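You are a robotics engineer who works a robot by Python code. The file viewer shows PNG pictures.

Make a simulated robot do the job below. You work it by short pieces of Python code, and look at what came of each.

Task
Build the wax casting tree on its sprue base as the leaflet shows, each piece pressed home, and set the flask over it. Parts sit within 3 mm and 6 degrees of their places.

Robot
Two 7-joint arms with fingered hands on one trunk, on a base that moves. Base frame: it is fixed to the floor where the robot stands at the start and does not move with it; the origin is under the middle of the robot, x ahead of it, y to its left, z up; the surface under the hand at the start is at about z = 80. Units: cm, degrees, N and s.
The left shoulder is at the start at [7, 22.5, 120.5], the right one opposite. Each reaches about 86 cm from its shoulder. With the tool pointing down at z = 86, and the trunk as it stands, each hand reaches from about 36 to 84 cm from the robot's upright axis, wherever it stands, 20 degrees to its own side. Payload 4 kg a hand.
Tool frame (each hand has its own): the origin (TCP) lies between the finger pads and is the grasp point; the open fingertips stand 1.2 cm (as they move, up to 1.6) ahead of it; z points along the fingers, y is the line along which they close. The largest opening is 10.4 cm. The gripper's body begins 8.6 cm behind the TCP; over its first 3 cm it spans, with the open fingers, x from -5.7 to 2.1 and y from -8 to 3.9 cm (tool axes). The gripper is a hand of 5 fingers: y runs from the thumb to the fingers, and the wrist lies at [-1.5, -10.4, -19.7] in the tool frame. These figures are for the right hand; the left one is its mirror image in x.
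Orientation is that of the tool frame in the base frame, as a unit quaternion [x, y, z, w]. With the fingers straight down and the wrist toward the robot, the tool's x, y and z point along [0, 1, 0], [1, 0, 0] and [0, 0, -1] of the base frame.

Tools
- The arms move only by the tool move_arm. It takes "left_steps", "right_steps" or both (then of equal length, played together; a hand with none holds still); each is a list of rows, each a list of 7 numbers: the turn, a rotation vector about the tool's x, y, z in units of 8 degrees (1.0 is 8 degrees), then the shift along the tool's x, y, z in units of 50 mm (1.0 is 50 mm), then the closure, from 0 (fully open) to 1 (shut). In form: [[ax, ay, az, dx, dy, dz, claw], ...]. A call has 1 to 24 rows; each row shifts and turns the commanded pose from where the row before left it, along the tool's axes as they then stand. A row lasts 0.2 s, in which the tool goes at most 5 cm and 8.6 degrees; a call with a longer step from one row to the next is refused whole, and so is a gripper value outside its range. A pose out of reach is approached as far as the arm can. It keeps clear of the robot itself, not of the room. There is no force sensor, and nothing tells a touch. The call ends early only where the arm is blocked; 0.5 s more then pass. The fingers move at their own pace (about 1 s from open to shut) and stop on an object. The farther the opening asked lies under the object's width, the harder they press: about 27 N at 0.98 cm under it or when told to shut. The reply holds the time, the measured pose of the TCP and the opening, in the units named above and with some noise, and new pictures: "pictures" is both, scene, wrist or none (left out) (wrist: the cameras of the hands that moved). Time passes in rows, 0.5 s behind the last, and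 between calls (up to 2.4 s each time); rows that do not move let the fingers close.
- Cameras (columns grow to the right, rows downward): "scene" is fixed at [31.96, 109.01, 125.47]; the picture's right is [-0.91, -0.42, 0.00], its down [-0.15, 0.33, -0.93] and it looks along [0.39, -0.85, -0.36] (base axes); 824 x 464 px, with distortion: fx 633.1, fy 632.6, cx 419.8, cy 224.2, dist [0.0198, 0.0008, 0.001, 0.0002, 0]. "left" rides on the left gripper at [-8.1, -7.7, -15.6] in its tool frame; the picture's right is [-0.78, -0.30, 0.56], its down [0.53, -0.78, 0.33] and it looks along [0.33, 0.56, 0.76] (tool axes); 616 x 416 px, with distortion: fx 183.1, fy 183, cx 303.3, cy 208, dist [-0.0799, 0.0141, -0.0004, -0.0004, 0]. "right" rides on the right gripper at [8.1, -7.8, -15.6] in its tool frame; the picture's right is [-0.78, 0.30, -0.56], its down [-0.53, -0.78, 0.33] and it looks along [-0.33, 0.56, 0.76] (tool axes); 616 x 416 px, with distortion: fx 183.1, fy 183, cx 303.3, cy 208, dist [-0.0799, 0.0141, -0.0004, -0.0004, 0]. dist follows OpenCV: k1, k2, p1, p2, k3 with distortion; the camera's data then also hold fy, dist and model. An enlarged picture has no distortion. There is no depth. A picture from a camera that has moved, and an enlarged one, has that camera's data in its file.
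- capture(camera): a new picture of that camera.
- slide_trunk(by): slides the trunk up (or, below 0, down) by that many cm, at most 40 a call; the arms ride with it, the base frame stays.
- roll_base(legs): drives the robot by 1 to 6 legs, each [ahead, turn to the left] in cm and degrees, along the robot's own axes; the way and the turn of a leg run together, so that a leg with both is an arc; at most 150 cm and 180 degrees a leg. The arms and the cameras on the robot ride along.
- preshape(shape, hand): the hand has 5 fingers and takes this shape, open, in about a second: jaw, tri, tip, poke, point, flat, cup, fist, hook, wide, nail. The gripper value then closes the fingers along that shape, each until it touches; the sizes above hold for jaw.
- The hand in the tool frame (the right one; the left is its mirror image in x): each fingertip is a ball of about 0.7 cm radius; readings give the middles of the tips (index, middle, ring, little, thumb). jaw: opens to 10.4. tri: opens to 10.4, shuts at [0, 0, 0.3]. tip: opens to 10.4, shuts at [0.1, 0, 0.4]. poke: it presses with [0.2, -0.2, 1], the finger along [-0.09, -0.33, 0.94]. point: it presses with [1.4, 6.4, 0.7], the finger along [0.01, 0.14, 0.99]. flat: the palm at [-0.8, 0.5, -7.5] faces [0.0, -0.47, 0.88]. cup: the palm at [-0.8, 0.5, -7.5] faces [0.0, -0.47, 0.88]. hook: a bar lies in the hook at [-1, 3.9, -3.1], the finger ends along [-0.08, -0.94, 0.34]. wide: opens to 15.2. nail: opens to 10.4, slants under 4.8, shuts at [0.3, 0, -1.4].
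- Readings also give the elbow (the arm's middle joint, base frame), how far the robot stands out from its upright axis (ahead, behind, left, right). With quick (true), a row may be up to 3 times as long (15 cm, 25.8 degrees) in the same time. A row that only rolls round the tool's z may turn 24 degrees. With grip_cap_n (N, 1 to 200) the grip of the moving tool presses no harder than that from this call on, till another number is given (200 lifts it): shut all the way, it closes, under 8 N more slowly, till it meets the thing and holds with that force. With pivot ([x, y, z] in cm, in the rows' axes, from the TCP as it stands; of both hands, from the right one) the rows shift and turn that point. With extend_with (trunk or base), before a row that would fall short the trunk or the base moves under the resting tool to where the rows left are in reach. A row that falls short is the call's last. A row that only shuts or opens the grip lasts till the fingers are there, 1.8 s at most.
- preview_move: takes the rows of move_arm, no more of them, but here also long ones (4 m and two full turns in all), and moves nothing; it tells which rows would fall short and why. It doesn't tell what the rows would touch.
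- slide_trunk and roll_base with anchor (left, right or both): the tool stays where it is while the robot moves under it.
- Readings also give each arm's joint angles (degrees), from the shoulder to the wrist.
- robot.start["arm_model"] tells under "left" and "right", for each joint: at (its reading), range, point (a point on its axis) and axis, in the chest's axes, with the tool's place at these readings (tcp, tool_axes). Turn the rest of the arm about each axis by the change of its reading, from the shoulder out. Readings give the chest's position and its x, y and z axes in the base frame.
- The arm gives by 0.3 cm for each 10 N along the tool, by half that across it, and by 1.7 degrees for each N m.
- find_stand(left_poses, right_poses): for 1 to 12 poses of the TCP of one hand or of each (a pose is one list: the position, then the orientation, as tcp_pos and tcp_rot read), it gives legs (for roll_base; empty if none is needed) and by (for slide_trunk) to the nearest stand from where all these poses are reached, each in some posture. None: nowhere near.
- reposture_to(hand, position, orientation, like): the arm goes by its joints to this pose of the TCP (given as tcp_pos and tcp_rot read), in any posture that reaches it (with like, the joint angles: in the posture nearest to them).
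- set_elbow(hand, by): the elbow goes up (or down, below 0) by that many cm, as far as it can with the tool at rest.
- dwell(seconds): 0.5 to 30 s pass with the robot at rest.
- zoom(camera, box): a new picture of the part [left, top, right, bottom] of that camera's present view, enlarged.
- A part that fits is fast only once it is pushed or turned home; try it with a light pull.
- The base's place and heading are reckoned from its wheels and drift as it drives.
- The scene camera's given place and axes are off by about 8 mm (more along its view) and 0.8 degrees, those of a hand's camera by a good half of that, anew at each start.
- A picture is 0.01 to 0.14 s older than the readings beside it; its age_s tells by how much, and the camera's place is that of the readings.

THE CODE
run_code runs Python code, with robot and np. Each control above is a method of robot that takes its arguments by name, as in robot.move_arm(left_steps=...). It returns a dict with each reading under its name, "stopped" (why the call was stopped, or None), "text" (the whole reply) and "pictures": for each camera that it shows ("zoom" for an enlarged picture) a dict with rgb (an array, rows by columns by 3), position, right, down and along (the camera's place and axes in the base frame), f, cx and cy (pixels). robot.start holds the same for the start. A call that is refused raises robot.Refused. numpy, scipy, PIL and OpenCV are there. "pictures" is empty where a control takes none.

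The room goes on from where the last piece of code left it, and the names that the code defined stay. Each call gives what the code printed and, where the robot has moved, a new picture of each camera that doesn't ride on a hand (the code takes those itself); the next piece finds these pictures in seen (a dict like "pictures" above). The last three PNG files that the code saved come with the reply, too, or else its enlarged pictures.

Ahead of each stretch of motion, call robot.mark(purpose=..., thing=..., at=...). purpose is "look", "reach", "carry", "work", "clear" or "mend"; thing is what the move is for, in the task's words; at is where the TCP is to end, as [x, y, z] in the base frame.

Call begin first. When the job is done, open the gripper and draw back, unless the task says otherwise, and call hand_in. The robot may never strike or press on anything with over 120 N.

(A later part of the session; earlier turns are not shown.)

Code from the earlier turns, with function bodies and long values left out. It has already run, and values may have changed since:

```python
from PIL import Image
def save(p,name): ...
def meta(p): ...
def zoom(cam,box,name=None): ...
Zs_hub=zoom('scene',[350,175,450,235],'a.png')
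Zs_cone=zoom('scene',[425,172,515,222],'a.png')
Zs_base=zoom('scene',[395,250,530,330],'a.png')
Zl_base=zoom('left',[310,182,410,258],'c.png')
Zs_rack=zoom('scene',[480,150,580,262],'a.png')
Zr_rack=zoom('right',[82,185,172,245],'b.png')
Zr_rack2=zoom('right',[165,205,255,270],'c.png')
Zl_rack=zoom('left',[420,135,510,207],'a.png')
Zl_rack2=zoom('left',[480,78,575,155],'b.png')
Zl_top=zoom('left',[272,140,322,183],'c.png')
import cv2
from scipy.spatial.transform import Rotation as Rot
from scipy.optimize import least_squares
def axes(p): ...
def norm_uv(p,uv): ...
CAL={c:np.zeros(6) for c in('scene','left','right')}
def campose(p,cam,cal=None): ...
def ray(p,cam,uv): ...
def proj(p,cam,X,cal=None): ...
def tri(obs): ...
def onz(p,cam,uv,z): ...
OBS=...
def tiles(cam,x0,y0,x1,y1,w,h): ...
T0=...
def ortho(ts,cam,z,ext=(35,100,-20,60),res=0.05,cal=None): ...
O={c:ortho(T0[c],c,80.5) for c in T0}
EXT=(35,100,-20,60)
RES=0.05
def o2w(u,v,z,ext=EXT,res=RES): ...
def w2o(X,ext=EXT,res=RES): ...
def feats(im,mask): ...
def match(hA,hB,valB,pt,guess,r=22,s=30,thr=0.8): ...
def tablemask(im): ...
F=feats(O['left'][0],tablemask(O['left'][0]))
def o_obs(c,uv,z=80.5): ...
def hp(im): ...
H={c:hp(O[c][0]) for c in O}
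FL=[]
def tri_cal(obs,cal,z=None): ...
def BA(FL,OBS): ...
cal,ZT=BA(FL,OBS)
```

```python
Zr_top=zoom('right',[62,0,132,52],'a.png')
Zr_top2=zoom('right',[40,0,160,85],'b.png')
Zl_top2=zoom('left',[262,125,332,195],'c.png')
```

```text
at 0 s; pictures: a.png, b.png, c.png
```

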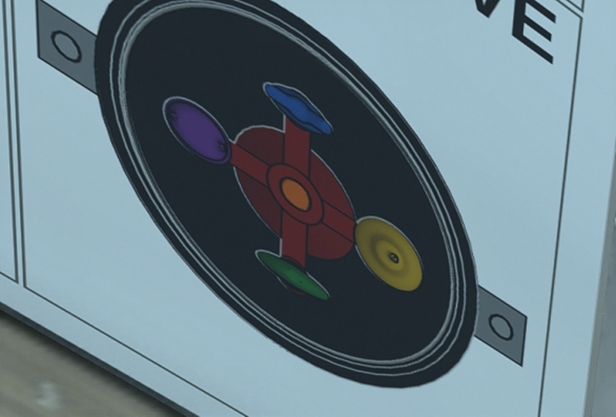

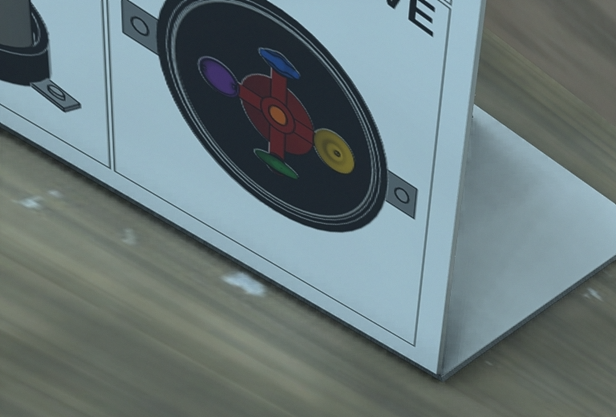

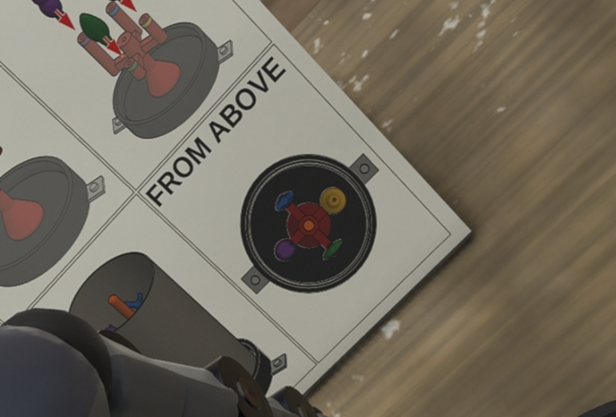

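```python
A,e1=tri([(Zr_top2,'right',(415,345)),(Zl_top2,'left',(451,233))])
B,e2=tri([(Zr_top2,'right',(115,171)),(Zl_top2,'left',(317,362))])
C,e3=tri([(Zr_top2,'right',(446,8)),(Zl_top2,'left',(274,44))])
print(A,e1,B,e2,C,e3)
er=(A-B)/np.linalg.norm(A-B);eu=(C-A);eu-=er*(eu@er);eu/=np.linalg.norm(eu);print(er,eu,np.linalg.norm(A-B),np.linalg.norm(C-A))
def rect(p,cam,o,er,eu,u0,u1,v0,v1,res):
    U,V=np.meshgrid(np.arange(u0,u1,res),np.arange(v1,v0,-res));P=o+U.reshape(-1,1)*er+V.reshape(-1,1)*eu
    uv=proj(p,cam,P).astype(np.float32)
    return cv2.remap(np.asarray(p['rgb']).astype(np.uint8),uv[:,0].reshape(U.shape),uv[:,1].reshape(U.shape),cv2.INTER_CUBIC)
LB,Ler,Leu=B,er,eu
i1=rect(Zr_top,'right',B,er,eu,1.5,9,3,11,0.012);i2=rect(Zl_top,'left',B,er,eu,1.5,9,3,11,0.012)
g=lambda im:(255*(im/255.)**0.6).astype(np.uint8)
Image.fromarray(g(np.hstack([i1,i2]))).save('a.png')
p4=zoom('scene',[208,115,292,210]);p5=zoom('scene',[135,305,235,405]);p3=zoom('scene',[170,135,260,235])
i1=rect(p4,'scene',B,er,eu,0,10.5,15,30,0.02);i2=rect(p5,'scene',B,er,eu,-30,-19.5,0,15,0.02);i3=rect(p3,'scene',B,er,eu,-10.5,0,15,30,0.02)
Image.fromarray(g(np.hstack([i3,i1,i2]))).save('b.png')
```

```text
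[83.82  32.162 81.679] [0.019, 0.019] [82.269 41.931 81.619] [0.037, 0.037] [89.961 33.206 92.87 ] [0.021, 0.021]
[ 0.157 -0.988  0.006] [0.479 0.082 0.874] 9.891834977963136 12.807907514903688
at 0 s; pictures: a.png, b.png
```

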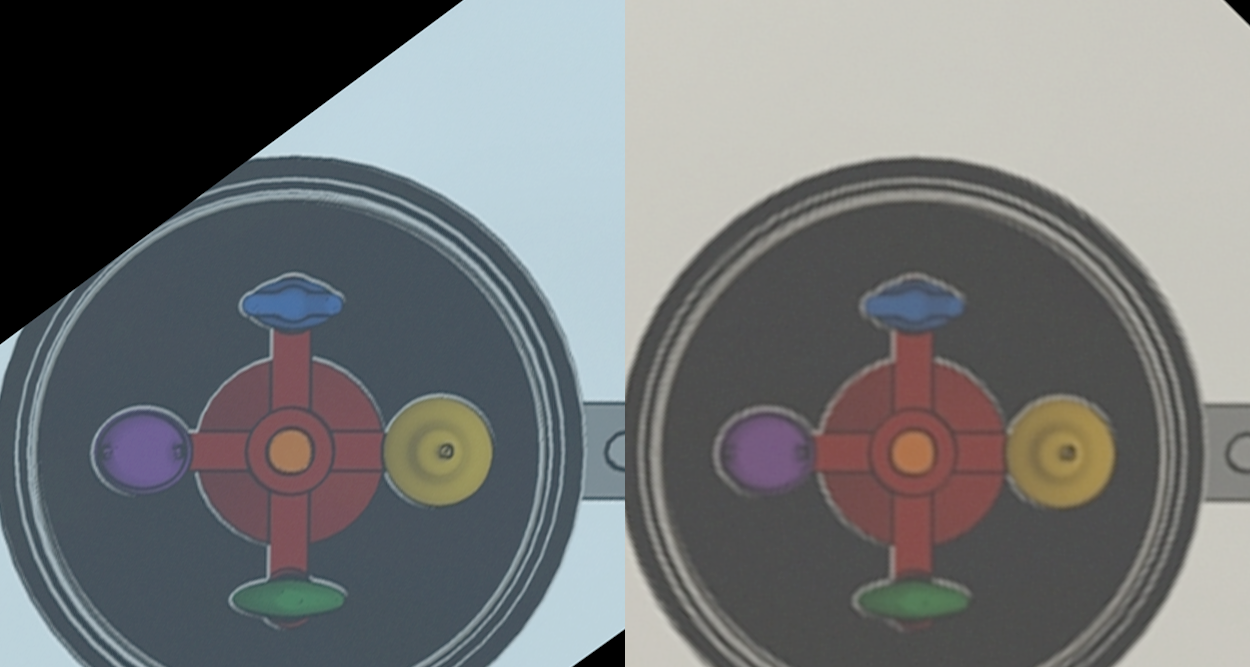

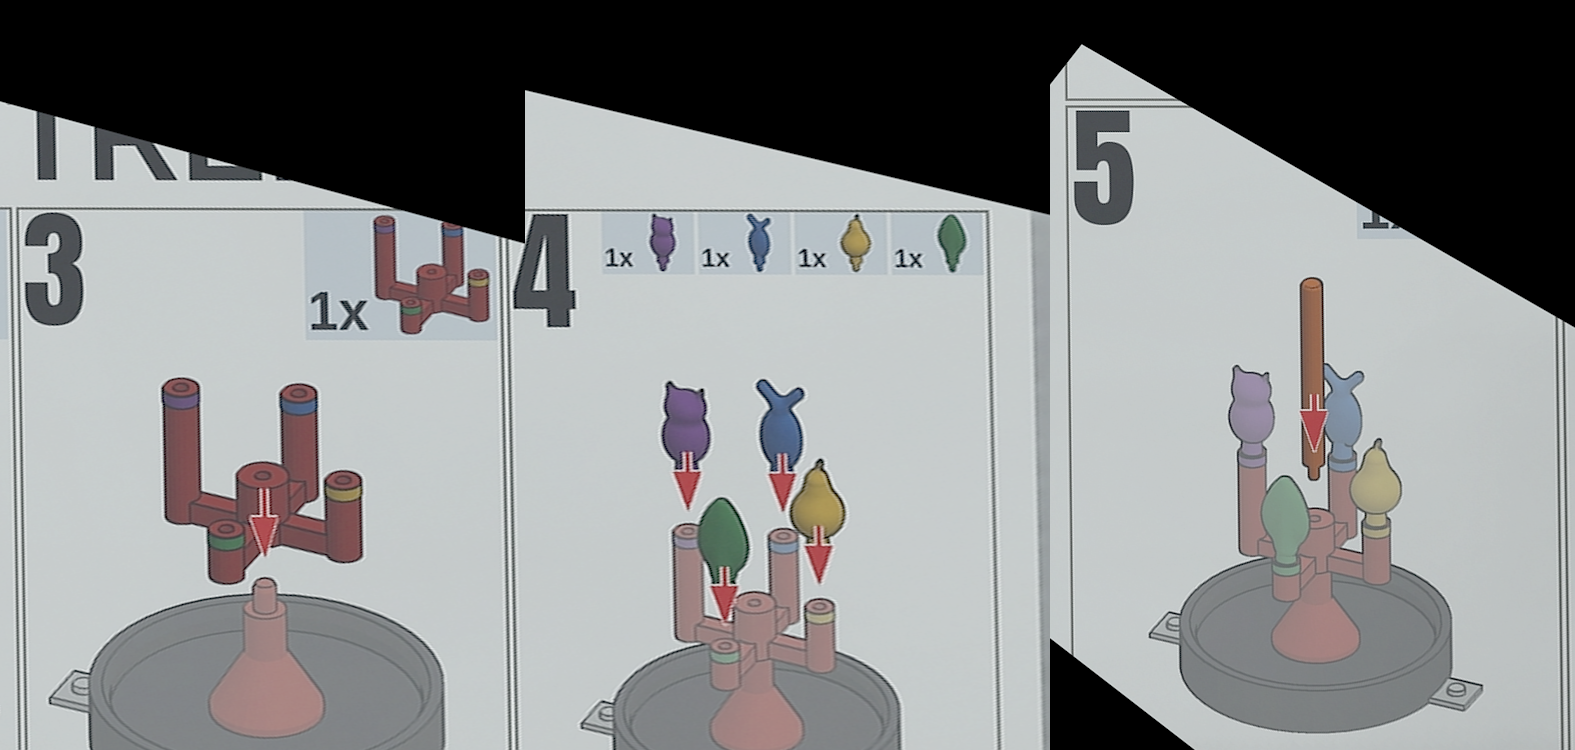

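```python
Zs_fl=zoom('scene',[255,195,415,285],'a.png')
Zs_fl2=zoom('scene',[260,340,420,430],'b.png')
# side elevations through each rack piece
rl=tri(OBS['rlug'])[0]
rl2=onz(Zr_rack2,'right',(522,330),rl[2]);print(rl,rl2,np.degrees(np.arctan2(*(rl2-rl)[[1,0]])))
ra=(rl2-rl)/np.linalg.norm(rl2-rl)
print('rack corner',tri([(Zr_rack,'right',(108,213)),(Zl_rack,'left',(170,349)),(Zs_rack,'scene',(416,377))]),tri([(Zr_rack,'right',(213,99)),(Zl_rack,'left',(88,288)),(Zs_rack,'scene',(329,366))]))
print('fish tips',tri([(Zr_rack,'right',(136,98)),(Zl_rack,'left',(158,233)),(Zs_rack,'scene',(384,246))]),tri([(Zr_rack,'right',(256,136)),(Zl_rack,'left',(220,190)),(Zs_rack,'scene',(391,229))]))
print('owl ears',tri([(Zr_rack2,'right',(279,201)),(Zl_rack2,'left',(277,191))]),tri([(Zr_rack2,'right',(349,224)),(Zl_rack2,'left',(336,145))]))
Zs_p1=zoom('scene',[505,195,545,245]);Zs_p2=zoom('scene',[520,165,560,215])
Image.fromarray(np.hstack([Zs_p1['rgb'][:,200:620],Zs_p2['rgb'][:,200:620]])).save('c.png')
```

```text
[58.012 15.278 81.036] [ 61.46  -10.491  81.036] -82.37987357722524
rack corner (array([56.444, 13.852, 82.597]), [0.038, 0.044, 0.014]) (array([59.926, 14.32 , 82.633]), [0.015, 0.018, 0.012])
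fish tips (array([58.276, 13.172, 87.707]), [0.031, 0.05, 0.023]) (array([58.591, 11.099, 87.644]), [0.027, 0.039, 0.02])
owl ears (array([60.188, -1.646, 87.558]), [0.029, 0.029]) (array([60.512, -3.475, 87.45 ]), [0.005, 0.005])
at 0 s; pictures: a.png, b.png, c.png
```

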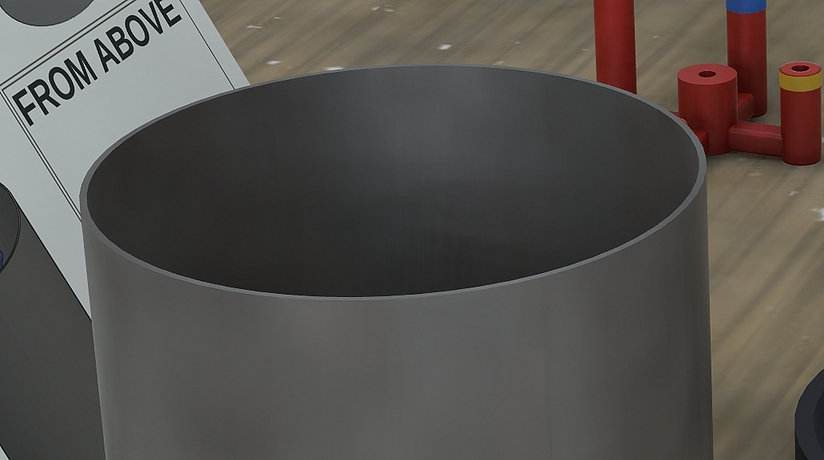

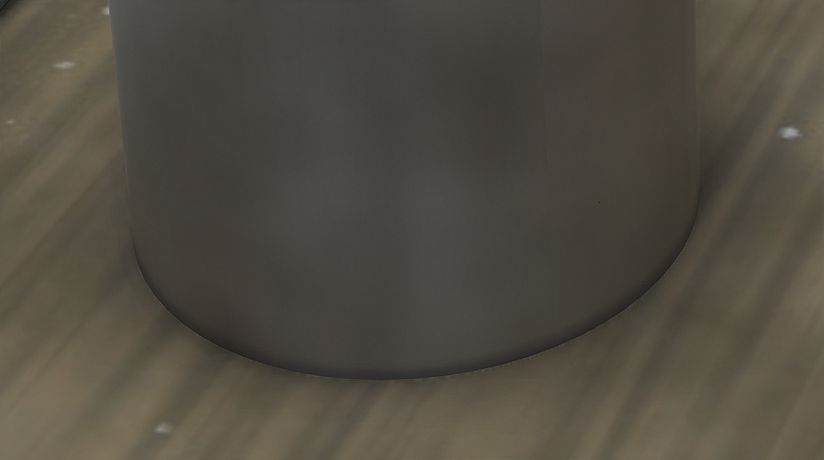

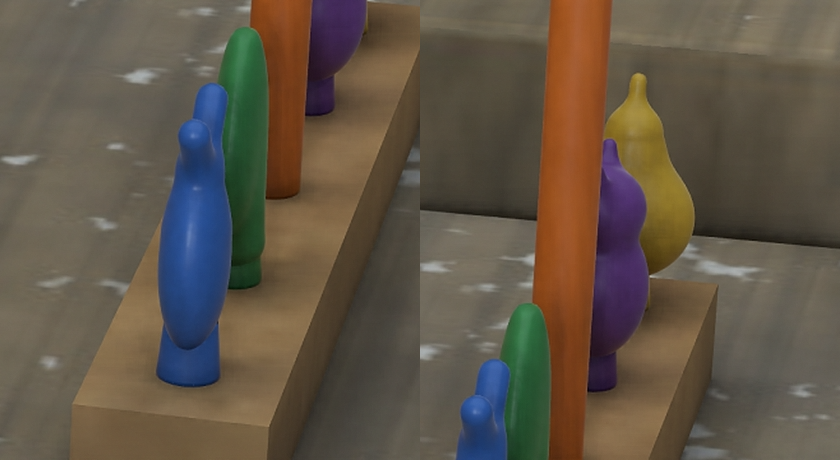

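```python
def fitcirc(groups,x0):
    # groups: list of (p,cam,pts,key); x0 dict-like vector [cx,cy,r,z]
    def f(x):
        r=[]
        for p,c,pts,zf in groups:
            z=x[3] if zf is None else zf
            for uv in pts:
                X=onz(p,c,uv,z);r.append(np.hypot(X[0]-x[0],X[1]-x[1])-x[2])
        return r
    s=least_squares(f,x0);return s.x,np.abs(s.fun).max()
print('flask',fitcirc([(Zs_fl,'scene',[(80,199),(707,163),(440,64.5),(350,300),(200,99),(600,89),(150,266),(600,254)],None),(Zs_fl2,'scene',[(385,379.5),(200,339),(600,320),(140,270),(690,235),(290,371),(500,362)],ZT)],[67,53,6.6,100]))
print('base rim outer',fitcirc([(Zs_base,'scene',[(110,157),(692,172),(390,33),(420,295.5),(200,70),(600,73),(200,257)],None),(Zl_base,'left',[(120,220),(298,49),(452,200),(272,373)],None)],[61.8,31.5,7.4,83.5]))
print('base rim inner',fitcirc([(Zs_base,'scene',[(132,157),(670,172),(390,41),(420,283.5)],None),(Zl_base,'left',[(131,220),(298,61),(437,200),(272,360)],None)],[61.8,31.5,7,83.5]))
print('base floor',fitcirc([(Zs_base,'scene',[(400,86),(250,108),(560,111),(160,163)],None),(Zl_base,'left',[(146,220),(298,76),(200,114),(170,300)],None)],[61.8,31.5,7,82]))
def elev(p,cam,c,w,z0,z1,res=0.01,grid=True):
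    o,_=campose(p,cam);d=np.r_[c[:2]-o[:2],0];d/=np.linalg.norm(d);er=np.array([d[1],-d[0],0])
    im=rect(p,cam,np.array([c[0],c[1],0.]),er,np.array([0,0,1.]),-w,w,z0,z1,res).copy()
    im=g(im)
    if grid:
        for z in np.arange(np.ceil(z0*2)/2,z1,0.5):
            v=int(round((z1-z)/res));cv2.line(im,(0,v),(14,v),(255,255,255),1);cv2.line(im,(int(w/res)-3,v),(int(w/res)+3,v),(255,255,255),1)
            if abs(z-round(z))<.01: cv2.putText(im,'%d'%z,(16,v+4),0,0.45,(255,255,255),1)
    return im
cone=tri(OBS['cone'])[0];pin=tri(OBS['pin'])[0];hc=tri(OBS['hc'])[0]
Image.fromarray(np.hstack([elev(Zs_cone,'scene',cone,3,79.5,87.5),elev(Zs_base,'scene',pin,2,79.5,87.5),elev(Zs_hub,'scene',hc,2,79.5,87.5)])).save('a.png')
rc=(rl+rl2)/2
RK={n:rc+ra*s for n,s in zip(['blue','green','rod','purple','yellow'],[-10,-5,0,5,10])};print(RK)
Image.fromarray(np.hstack([elev(Zs_p1,'scene',RK['blue'],1.6,81.5,88.5),elev(Zs_p1,'scene',RK['green'],1.6,81.5,88.5),elev(Zs_p2,'scene',RK['purple'],1.6,81.5,88.5),elev(Zs_p2,'scene',RK['yellow'],1.6,81.5,88.5)])).save('b.png')
im1=rect(Zl_rack,'left',np.r_[rc[:2],0],ra,np.array([0,0,1.]),-12.5,-2.5,81.5,88.5,0.015);im2=rect(Zl_rack2,'left',np.r_[rc[:2],0],ra,np.array([0,0,1.]),-2.5,12.5,81.5,88.5,0.015)
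im=g(np.hstack([im1,im2])).copy()
for s in(-10,-5,0,5,10): u=int((s+12.5)/0.015);cv2.line(im,(u,0),(u,im.shape[0]),(255,255,255),1)
Image.fromarray(im).save('c.png')
```

```text
flask (array([66.434, 56.795,  6.287, 99.264]), np.float64(0.1792621053426542))
base rim outer (array([61.815, 31.486,  7.286, 83.017]), np.float64(0.14153887234272222))
base rim inner (array([61.805, 31.485,  6.733, 83.061]), np.float64(0.046295973636880206))
base floor (array([61.682, 31.428,  6.56 , 81.825]), np.float64(0.09520741401188282))
{'blue': array([58.41 , 12.305, 81.036]), 'green': array([59.073,  7.349, 81.036]), 'rod': array([59.736,  2.393, 81.036]), 'purple': array([60.399, -2.562, 81.036]), 'yellow': array([61.062, -7.518, 81.036])}
at 0 s; pictures: a.png, b.png, c.png
```

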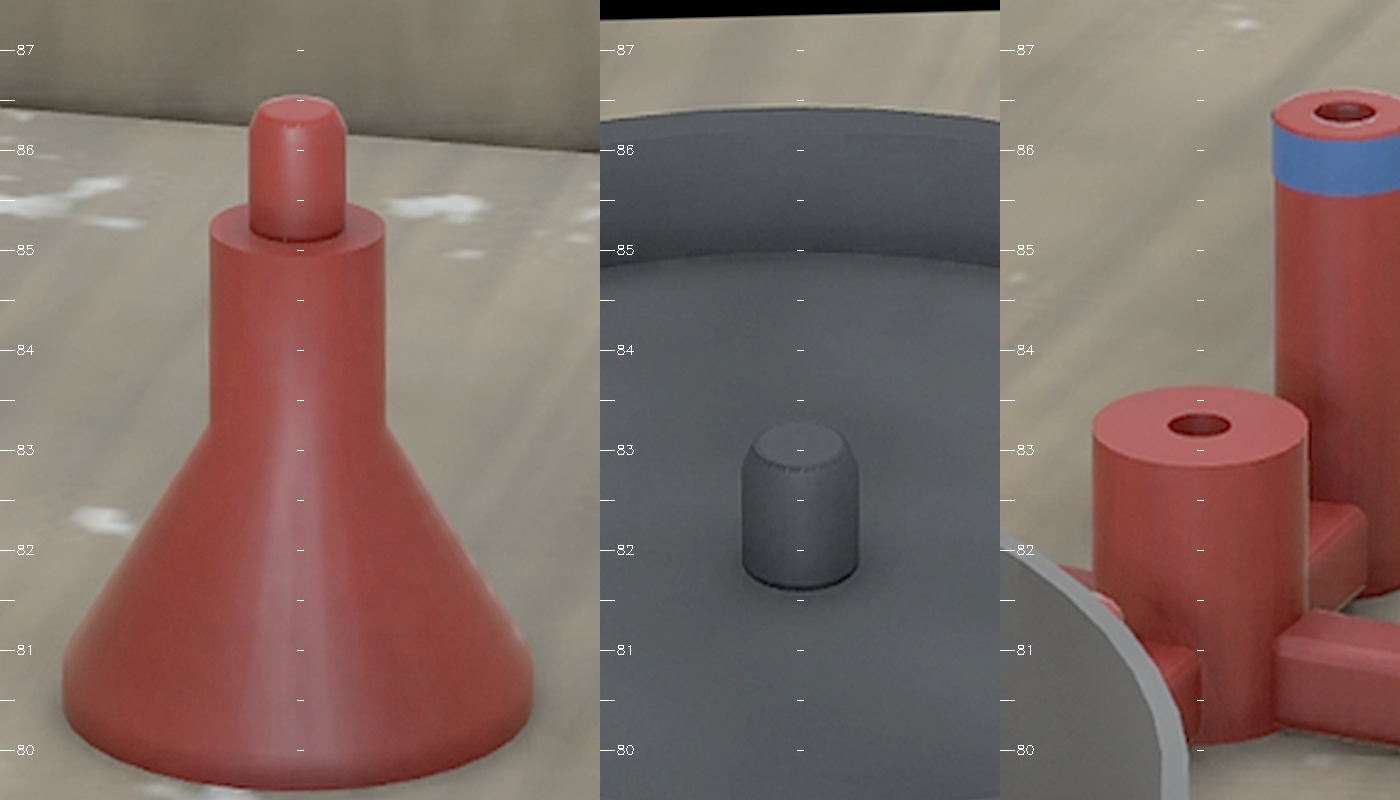

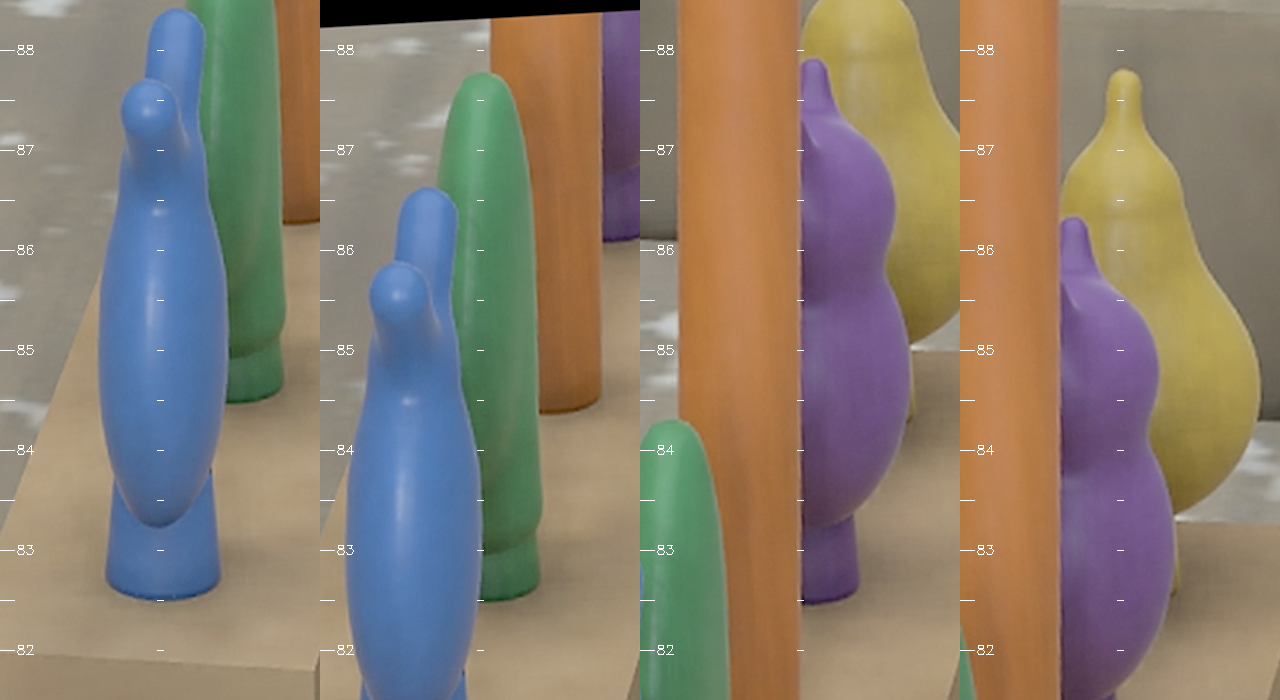

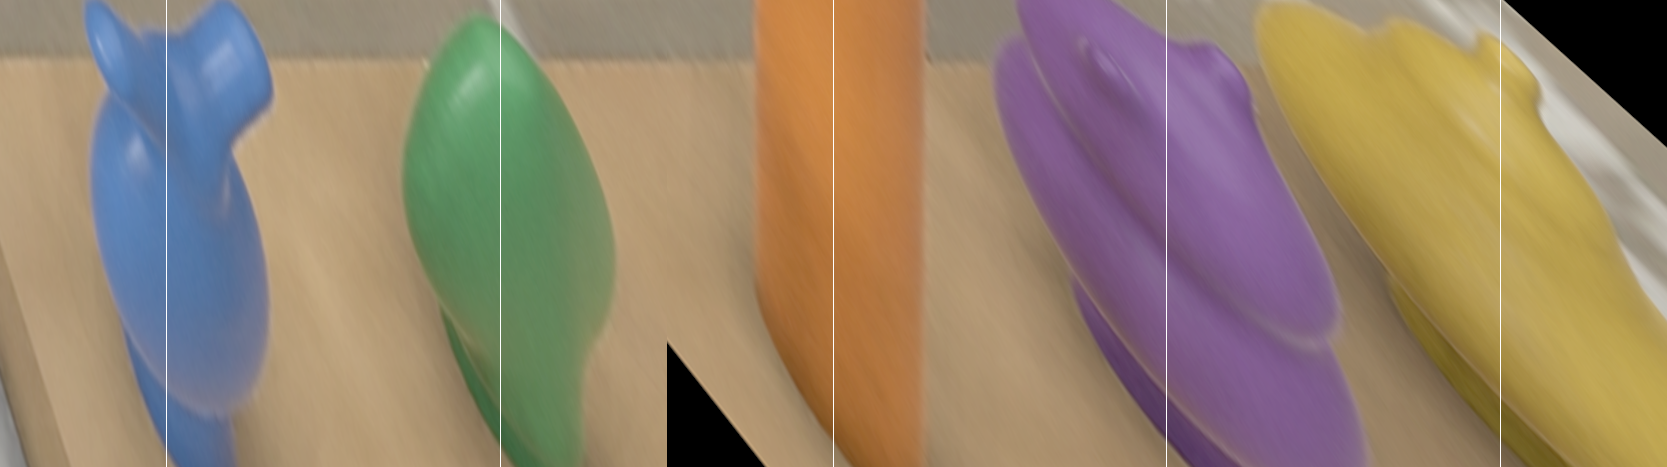

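```python
R0m=np.array([[0,1,0],[1,0,0],[0,0,-1.]])
def Rz(a): return Rot.from_euler('z',a,degrees=True).as_matrix()
def Rdown(psi): return Rz(psi)@R0m
def pose(p,R): return list(map(float,p))+Rot.from_matrix(R).as_quat().tolist()
AM=robot.start['arm_model']
def fk(h,q):
    m=AM[h];T=np.eye(4);pts=[]
    for i in range(7):
        a=np.array(m['axis'][i]);a/=np.linalg.norm(a);p=np.array(m['point'][i]);R=Rot.from_rotvec(a*np.radians(q[i]-m['at'][i])).as_matrix()
        pts.append(T[:3,:3]@p+T[:3,3])
        A=np.eye(4);A[:3,:3]=R;A[:3,3]=p-R@p;T=T@A
    return T[:3,:3]@np.array(m['tcp'])+T[:3,3],T[:3,:3]@np.array(m['tool_axes']).T,np.array(pts)
def ik(h,p,R,q0,chest=(0,0,120.5),head=0):
    pc=Rz(-head)@(np.array(p)-chest);Rc=Rz(-head)@R;rg=np.array(AM[h]['range'])
    def f(q):
        P,Q,_=fk(h,q);return np.r_[P-pc,Rot.from_matrix(Q@Rc.T).as_rotvec()*30,(q-q0)*0.002]
    s=least_squares(f,np.clip(q0,rg[:,0]+1,rg[:,1]-1),bounds=(rg[:,0],rg[:,1]));return s.x,np.linalg.norm(s.fun[:6])
qL=np.array(AM['left']['at'])
PS={'cone':([73,-.4,84.3],-15),'coneP':([61.8,31.5,85.6],0),'hub':([83.4,11.4,82.8],-41.1),'hubP':([61.8,31.5,89],52.5),'hub2':([83.4,11.4,82.8],-131.1),'hubP2':([61.8,31.5,89],-37.5),'pear':([61,-7.5,85],7.6),'fish':([58.4,12.3,85],7.6),'pat':([58.2,31,92],7.6),'rod':([61.8,31.5,103],0),'flask':([66.4,56.8,98],20)}
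for ch in[(8,0,120.5),(10,0,120.5),(12,0,120.5)]:
    print(ch)
    for k,(p,ps) in PS.items():
        q,e=ik('left',p,Rdown(ps),qL,ch);print('  ',k,np.round(q),round(e,2),np.round(fk('left',q)[2][3]+ch))
print(robot.find_stand(left_poses=[pose(p,Rdown(ps)) for k,(p,ps) in PS.items() if '2' not in k]))
a=zoom('scene',[465,0,625,150],'a.png');b=zoom('left',[215,160,355,320],'b.png')
```

```text
(8, 0, 120.5)
   cone [ 48.   5. -48.  71.  19. -69.  30.] 0.0 [40. 24. 99.]
   coneP [ 18.  48. -22. 108.  34. -71.  30.] 0.0 [24. 46. 99.]
   hub [ 69.  -1. -24.  10.  50. -50. -49.] 0.07 [ 46.  21. 111.]
   hubP [  31.   36.  -31.  108.   10. -108.   77.] 0.0 [31. 41. 98.]
   hub2 [  74.   -1.  -36.    7.   64.  -89. -128.] 11.63 [ 47.  21. 113.]
   hubP2 [ 23.  48. -15. 100.  65. -72. -20.] 0.0 [ 25.  47. 101.]
   pear [ 41.  -2. -61.  88.   1. -96.  67.] 0.0 [37. 20. 96.]
   fish [ 28.  26. -45. 115.   8. -93.  56.] 0.0 [30. 36. 94.]
   pat [ 19.  51. -18. 121.  34. -85.  42.] 0.0 [ 24.  48. 101.]
   rod [ 40.  50. -18. 115.  48. -95.  30.] 0.0 [ 30.  47. 105.]
   flask [ 37.  59. -11.  78.  48. -75.  15.] 0.0 [ 27.  50. 108.]
(10, 0, 120.5)
   cone [ 45.   7. -49.  77.  18. -72.  32.] 0.0 [41. 25. 98.]
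   coneP [ 14.  49. -20. 112.  34. -71.  32.] 0.0 [ 24.  47. 100.]
   hub [ 59.   6. -32.  35.  50. -57. -35.] 0.01 [ 46.  25. 105.]
   hubP [  28.   37.  -30.  112.   10. -110.   78.] 0.0 [31. 42. 98.]
   hub2 [  74.   -1.  -34.    7.   62.  -90. -127.] 10.07 [ 49.  21. 113.]
   hubP2 [ 18.  50. -13. 104.  66. -72. -18.] 0.0 [ 26.  48. 101.]
   pear [ 40.  -1. -62.  91.  -0. -98.  68.] 0.0 [39. 20. 96.]
   fish [ 26.  27. -46. 119.   7. -95.  57.] 0.0 [31. 36. 94.]
   pat [ 15.  52. -16. 125.  34. -85.  43.] 0.0 [ 24.  48. 101.]
   rod [ 37.  52. -16. 119.  49. -96.  32.] 0.0 [ 31.  48. 105.]
   flask [ 31.  61.  -7.  83.  50. -75.  16.] 0.0 [ 27.  51. 108.]
(12, 0, 120.5)
   cone [ 43.   8. -50.  82.  17. -74.  34.] 0.0 [42. 26. 97.]
   coneP [ 10.  51. -18. 116.  34. -71.  33.] 0.0 [ 25.  48. 100.]
   hub [ 54.  10. -34.  47.  50. -59. -29.] 0.0 [ 46.  27. 103.]
   hubP [  25.   39.  -29.  116.   10. -111.   79.] 0.0 [32. 42. 97.]
   hub2 [  73.   -1.  -30.    7.   58.  -92. -127.] 8.51 [ 51.  21. 113.]
   hubP2 [ 14.  52. -10. 108.  66. -71. -17.] 0.0 [ 26.  48. 101.]
   pear [  38.   -1.  -63.   95.   -1. -100.   69.] 0.0 [40. 20. 95.]
   fish [ 23.  28. -46. 122.   6. -96.  58.] 0.0 [32. 37. 94.]
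   pat [ 10.  53. -12. 129.  34. -86.  44.] 0.0 [ 24.  49. 101.]
   rod [ 33.  54. -13. 123.  51. -96.  34.] 0.0 [ 31.  49. 105.]
   flask [ 24.  62.  -1.  87.  51. -76.  17.] 0.0 [ 27.  52. 107.]
{'stopped': None, 'text': 'legs: [[0.0, -18.4], [23.72, 0.0], [0.0, 18.4]]\nby: 0.0', 'legs': [[0.0, -18.4], [23.72, 0.0], [0.0, 18.4]], 'by': 0.0, 'pictures': {}}
at 0 s; pictures: scene, a.png, b.png
```

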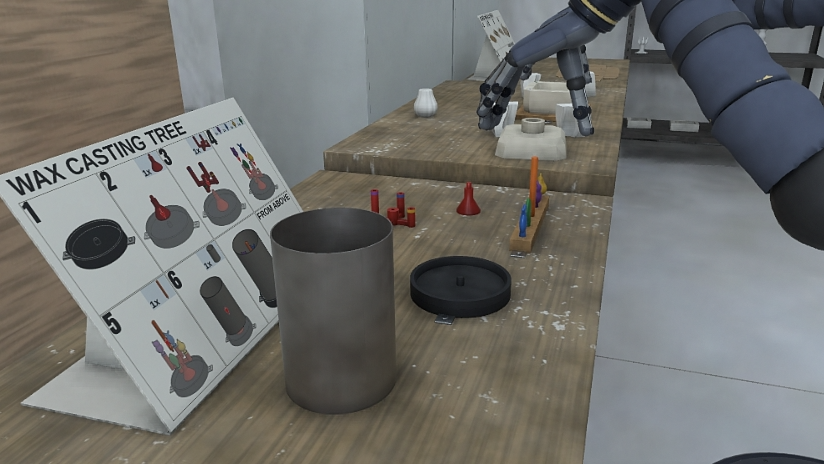

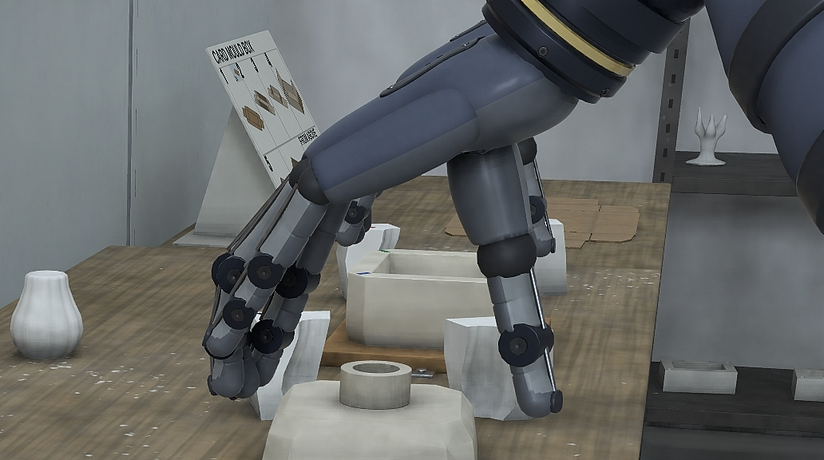

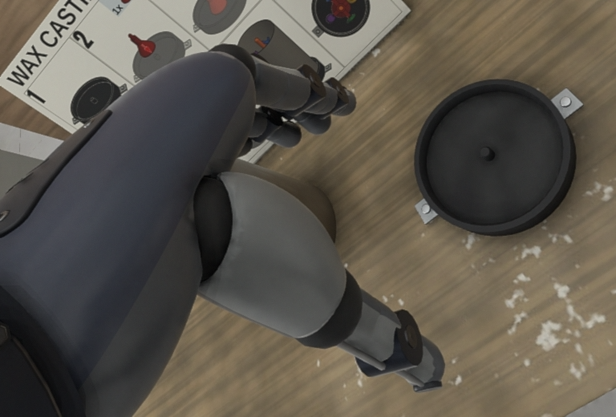

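```python
ST=dict(robot.start)
def tcp(h,st=None):
    st=st or ST;return np.array(st[h+'_tcp_pos'],float),Rot.from_quat(st[h+'_tcp_rot']).as_matrix()
def tips(h,st=None):
    st=st or ST;p,R=tcp(h,st);return p+np.array(st[h+'_fingertips'])@R.T
def zat(cam,X,size,P=None):
    # enlarged picture round world point X; size = box width in px
    P=P or robot.capture(camera=cam)['pictures'][cam]
    u,v=proj(P,cam,np.array(X,float));Hh,W=P['rgb'].shape[:2];w=size;h=size*Hh/W
    l=min(max(u-w/2,0),W-w);t=min(max(v-h/2,0),Hh-h)
    return zoom(cam,[int(round(l)),int(round(t)),int(round(l+w)),int(round(t+h))])
def img(p,gam=0.75): return np.ascontiguousarray((255*(np.asarray(p['rgb'])/255.)**gam).astype(np.uint8))
def poly(im,p,cam,P,col=(0,255,0),closed=True):
    cv2.polylines(im,[np.round(proj(p,cam,np.array(P))*16).astype(np.int32)],closed,col,1,cv2.LINE_AA,4)
def circ(c,r,R=np.eye(3),n=60):
    t=np.linspace(0,2*np.pi,n,endpoint=False);return np.array(c)+np.c_[r*np.cos(t),r*np.sin(t),0*t]@R.T
def ball(im,p,cam,c,r=0.7,col=(0,255,0)):
    o,_=campose(p,cam);d=c-o;d/=np.linalg.norm(d);a=np.cross(d,[0.1,0.2,1]);a/=np.linalg.norm(a);b=np.cross(d,a)
    poly(im,p,cam,circ(c,r,np.c_[a,b,d]),col)
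def show(ims,name,cols=None):
    cols=cols or len(ims);h=max(i.shape[0] for i in ims);w=max(i.shape[1] for i in ims)
    ims=[np.pad(i,((0,h-i.shape[0]),(0,w-i.shape[1]),(0,0))) for i in ims]
    while len(ims)%cols: ims.append(np.zeros_like(ims[0]))
    Image.fromarray(np.vstack([np.hstack(ims[i:i+cols]) for i in range(0,len(ims),cols)])).save(name)
ims=[]
for cam,h,k,sz in[('scene','left',4,70),('scene','left',1,70),('left','left',4,70),('left','left',1,70),('right','right',4,70),('right','right',1,70)]:
    p=zat(cam,tips(h)[k],sz);im=img(p)
    for t in tips(h): ball(im,p,cam,t)
    ims.append(im)
show(ims,'a.png',2)
```

```text
at 0 s; pictures: a.png
```

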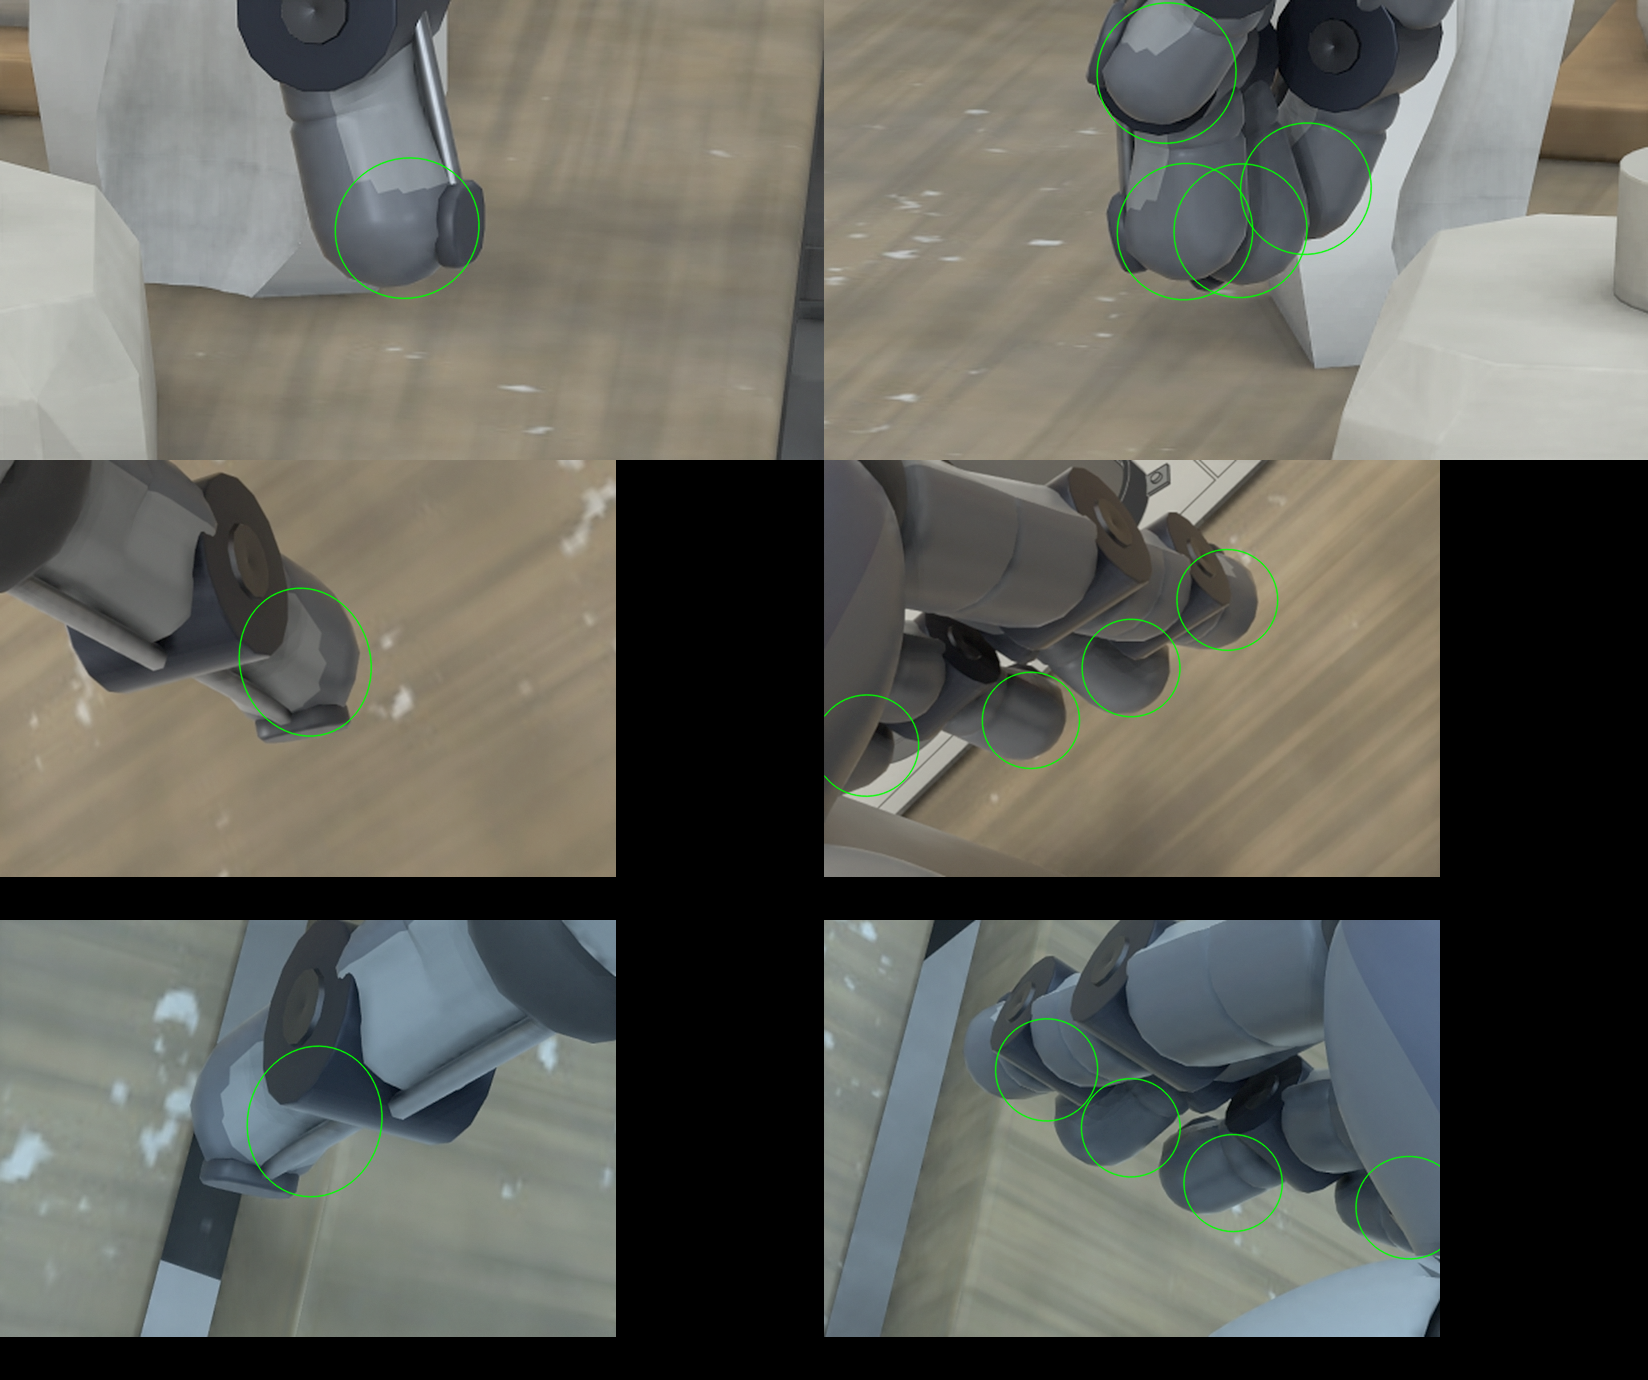

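```python
from scipy.sparse import lil_matrix
EXT=(35,105,-20,70)
def w2o(X): return np.array([(EXT[3]-X[1])/RES,(EXT[1]-X[0])/RES])
def o2w(u,v,z): return np.array([EXT[1]-v*RES,EXT[3]-u*RES,z])
O={c:ortho(T0[c],c,ZT,ext=EXT) for c in T0};H={c:hp(O[c][0]) for c in O}
MAP=[];PR=20
def tablemask(im):
    f=cv2.medianBlur(im,31).astype(float);r,g_,b=f[...,0],f[...,1],f[...,2]
    ok=(g_>70)&(g_<150)&(r/(g_+1)>0.85)&(r/(g_+1)<1.25)&(b/(g_+1)>0.55)&(b/(g_+1)<0.97)
    return cv2.erode(ok.astype(np.uint8),np.ones((45,45)))>0
def addmap(im,idx,thr=0.14):
    h=hp(im);gq=cv2.GaussianBlur(h,(0,0),2);mx=cv2.dilate(gq,np.ones((21,21)))
    v,u=np.where((gq==mx)&(gq>thr)&tablemask(im))
    for a,b in zip(u,v):
        X=o2w(a,b,ZT)
        if min(a,b)<PR or a>=h.shape[1]-PR or b>=h.shape[0]-PR: continue
        if X[1]<-15+ (X[0]-60)*0.131 or X[0]<46.5-0.133*X[1]: continue
        if all(np.linalg.norm(m['X'][:2]-X[:2])>0.8 for m in MAP): MAP.append({'X':X,'patch':h[b-PR:b+PR+1,a-PR:a+PR+1].copy()})
for c in('right','left','scene'): addmap(*O[c])
print(len(MAP))
SHOTS=[]
def match_shot(ts,cam,s=10,thr=0.82,shift=None):
    out={};r=PR+s;gv,gu=np.mgrid[-r:r+1,-r:r+1];off=np.c_[-gv.ravel()*RES,-gu.ravel()*RES,0*gu.ravel()]
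    for i,m in enumerate(MAP):
        X=np.r_[m['X'][:2],ZT];best=None
        for p in ts:
            o,M=campose(p,cam)
            if (X-o)@M[:,2]<3: continue
            uv=proj(p,cam,X);hh,w=p['rgb'].shape[:2];mg=min(uv[0],w-uv[0],uv[1],hh-uv[1])
            if mg>15 and(best is None or mg>best[0]): best=(mg,p)
        if best is None: continue
        p=best[1];uv=proj(p,cam,X+off).astype(np.float32)
        im=cv2.remap(np.asarray(p['rgb']).astype(np.uint8),uv[:,0].reshape(gu.shape),uv[:,1].reshape(gu.shape),cv2.INTER_LINEAR,borderMode=cv2.BORDER_REFLECT)
        c=cv2.matchTemplate(hp(im),m['patch'],cv2.TM_CCOEFF_NORMED);j,k=np.unravel_index(c.argmax(),c.shape)
        if c[j,k]<thr or min(j,k)==0 or max(j,k)==2*s: continue
        di=0.5*(c[j,k-1]-c[j,k+1])/(c[j,k-1]-2*c[j,k]+c[j,k+1]);dj=0.5*(c[j-1,k]-c[j+1,k])/(c[j-1,k]-2*c[j,k]+c[j+1,k])
        Y=X+[-(j-s+dj)*RES,-(k-s+di)*RES,0];out[i]=norm_uv(p,proj(p,cam,Y))
    return out
for c in T0:
    p=T0[c][0];SHOTS.append(dict(cam=c,ep=0,pos=np.array(p['position'],float),M=axes(p),fl=match_shot(T0[c],c),pt={},known=[]));print(c,len(SHOTS[-1]['fl']))
SI={'scene':0,'left':1,'right':2}
for k,ob in OBS.items():
    for p,c,uv in ob: SHOTS[SI[c]]['pt'][k]=norm_uv(p,uv)
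PTS={k:tri(o)[0] for k,o in OBS.items()}
for cam,h,k,lst in[('scene','left',4,[(4,(388,218))]),('scene','left',1,[(2,(363,215)),(3,(343,62)),(1,(419,220)),(0,(483,176))]),('left','left',4,[(4,(290,195))]),('left','left',1,[(0,(386,143)),(1,(298,207)),(2,(194,252))]),('right','right',4,[(4,(263,188))]),('right','right',1,[(0,(188,132)),(1,(279,197)),(2,(384,245))])]:
    p=zat(cam,tips(h)[k],70)
    for j,uv in lst: SHOTS[SI[cam]]['known'].append((tips(h)[j],norm_uv(p,uv),0.12))
EP=np.zeros(3);EPS=np.array([1e-4,1e-4,1e-4])
def dR(v): return Rot.from_rotvec(np.radians(v)).as_matrix()
def epT(e): return Rz(e[2]),np.array([e[0],e[1],0])+np.array([60,15,0])-Rz(e[2])@np.array([60,15,0])
def fullBA(verbose=True):
    global ZT,EP
    ids=sorted({i for s in SHOTS for i in s['fl'] if sum(i in t['fl'] for t in SHOTS)>1});ix={i:n for n,i in enumerate(ids)}
    pk=[k for k in PTS if sum(k in t['pt'] for t in SHOTS)>1];px={k:n for n,k in enumerate(pk)};ns=len(SHOTS)
    pre=[]
    for s in SHOTS:
        fi=[i for i in s['fl'] if i in ix];pi=[k for k in s['pt'] if k in px]
        n=np.array([s['fl'][i] for i in fi]+[s['pt'][k] for k in pi]+[k[1] for k in s['known']]).reshape(-1,2)
        d=np.c_[n,np.ones(len(n))];d/=np.linalg.norm(d,axis=1)[:,None]
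        pre.append((np.array([ix[i] for i in fi],int),np.array([px[k] for k in pi],int),d,np.array([k[0] for k in s['known']]).reshape(-1,3),np.r_[np.full(len(fi)+len(pi),0.02),[k[2] for k in s['known']]]))
    a=22;b=a+6*ns;c=b+2*len(ids)
    def f(x):
        cal={'scene':x[0:6],'left':x[6:12],'right':x[12:18]};z=x[18];Re,te=epT(x[19:22]);D=x[a:b].reshape(ns,6);Fx=np.c_[x[b:c].reshape(-1,2),np.full(len(ids),z)];Px=x[c:].reshape(-1,3)
        r=[x[0:6]/[.6,.6,1.0,.6,.6,.6],x[6:12]/.3,x[12:18]/.3,[(z-80.5)/2],x[19:22]/EPS]
        for s,(fi,pi,d,kn,sg),dd in zip(SHOTS,pre,D):
            r.append(dd/([1e-3]*6 if s['cam']=='scene' else [.035]*3+[.07]*3))
            cc=cal[s['cam']]+dd;o=s['pos']+s['M']@cc[:3];M=s['M']@dR(cc[3:])
            if s['ep']==0: o=Re@o+te;M=Re@M;kn=kn@Re.T+te
            X=np.vstack([Fx[fi],Px[pi],kn]);e=np.cross((X-o)@M,d)/sg[:,None]
            r.append((e/(1+(e**2).sum(1)[:,None]/6)**0.42).ravel())
        return np.concatenate(r)
    x0=np.r_[CAL0,CAL['left'],CAL['right'],ZT,EP,np.concatenate([s.get('d',np.zeros(6)) for s in SHOTS]),np.array([MAP[i]['X'][:2] for i in ids]).ravel(),np.array([PTS[k] for k in pk]).ravel()]
    so=least_squares(f,x0,max_nfev=30,x_scale='jac');x=so.x
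    CAL0[:]=x[0:6];CAL['left']=x[6:12].copy();CAL['right']=x[12:18].copy();ZT=x[18];EP=x[19:22].copy()
    for s,dd in zip(SHOTS,x[a:b].reshape(ns,6)): s['d']=dd.copy()
    new=x[b:c].reshape(-1,2);old=np.array([MAP[i]['X'][:2] for i in ids]);Af=np.linalg.lstsq(np.c_[old,np.ones(len(old))],new,rcond=None)[0]
    for i,m in enumerate(MAP): m['X']=np.r_[new[ix[i]] if i in ix else np.r_[m['X'][:2],1]@Af,ZT]
    for k in pk: PTS[k]=x[c:].reshape(-1,3)[px[k]].copy()
    s=SHOTS[0];Re,te=epT(EP);o=Re@(s['pos']+s['M']@CAL0[:3])+te;M=Re@s['M']@dR(CAL0[3:])
    CAL['scene']=np.r_[s['M'].T@(o-s['pos']),np.degrees(Rot.from_matrix(s['M'].T@M).as_rotvec())]
    if verbose:
        sd=np.sqrt(np.diag(np.linalg.inv(so.jac.T@so.jac)))
        print('cost',round(so.cost,1),len(so.fun),'ZT',round(ZT,3),'EP',EP);print('scene',CAL0,'\nleft',CAL['left'],sd[6:12],'\nright',CAL['right'],sd[12:18],'sdZ',round(sd[18],3),'sd pin',sd[c:].reshape(-1,3)[px['pin']])
        print('last shot d',SHOTS[-1]['d'])
CAL0=CAL['scene'].copy()
import time;t=time.time();fullBA();print(time.time()-t)
for k in PTS: print(k,PTS[k])
```

```text
183
scene 138
left 146
right 126
cost 79.8 1318 ZT 80.03 EP [0. 0. 0.]
scene [ 0.691  1.019  0.128 -0.944 -0.917  0.059] 
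left [-0.164 -0.235 -0.242 -0.048 -0.18   0.313] [0.064 0.059 0.064 0.085 0.079 0.095] 
right [ 0.336  0.327  0.197 -0.231  0.103  0.018] [0.073 0.057 0.07  0.087 0.078 0.095] sdZ 0.086 sd pin [0.051 0.061 0.085]
last shot d [ 0.005  0.004  0.003 -0.013  0.006  0.001]
16.462689876556396
hp [87.499 11.326 86.099]
hb [84.057  7.379 84.801]
hy [80.115 10.824 83.503]
hc [83.804 11.068 82.805]
hg [83.552 14.767 82.179]
cone [73.286 -0.856 85.987]
pin [61.925 31.439 82.58 ]
lugL [60.803 39.747 80.595]
lugR [63.024 23.088 80.559]
rlug [58.092 14.976 80.568]
rod [59.86   1.927 93.292]
ytip [61.175 -8.13  87.259]
at 0 s; pictures: 093_zoom.png, 095_zoom.png, 097_zoom.png
```

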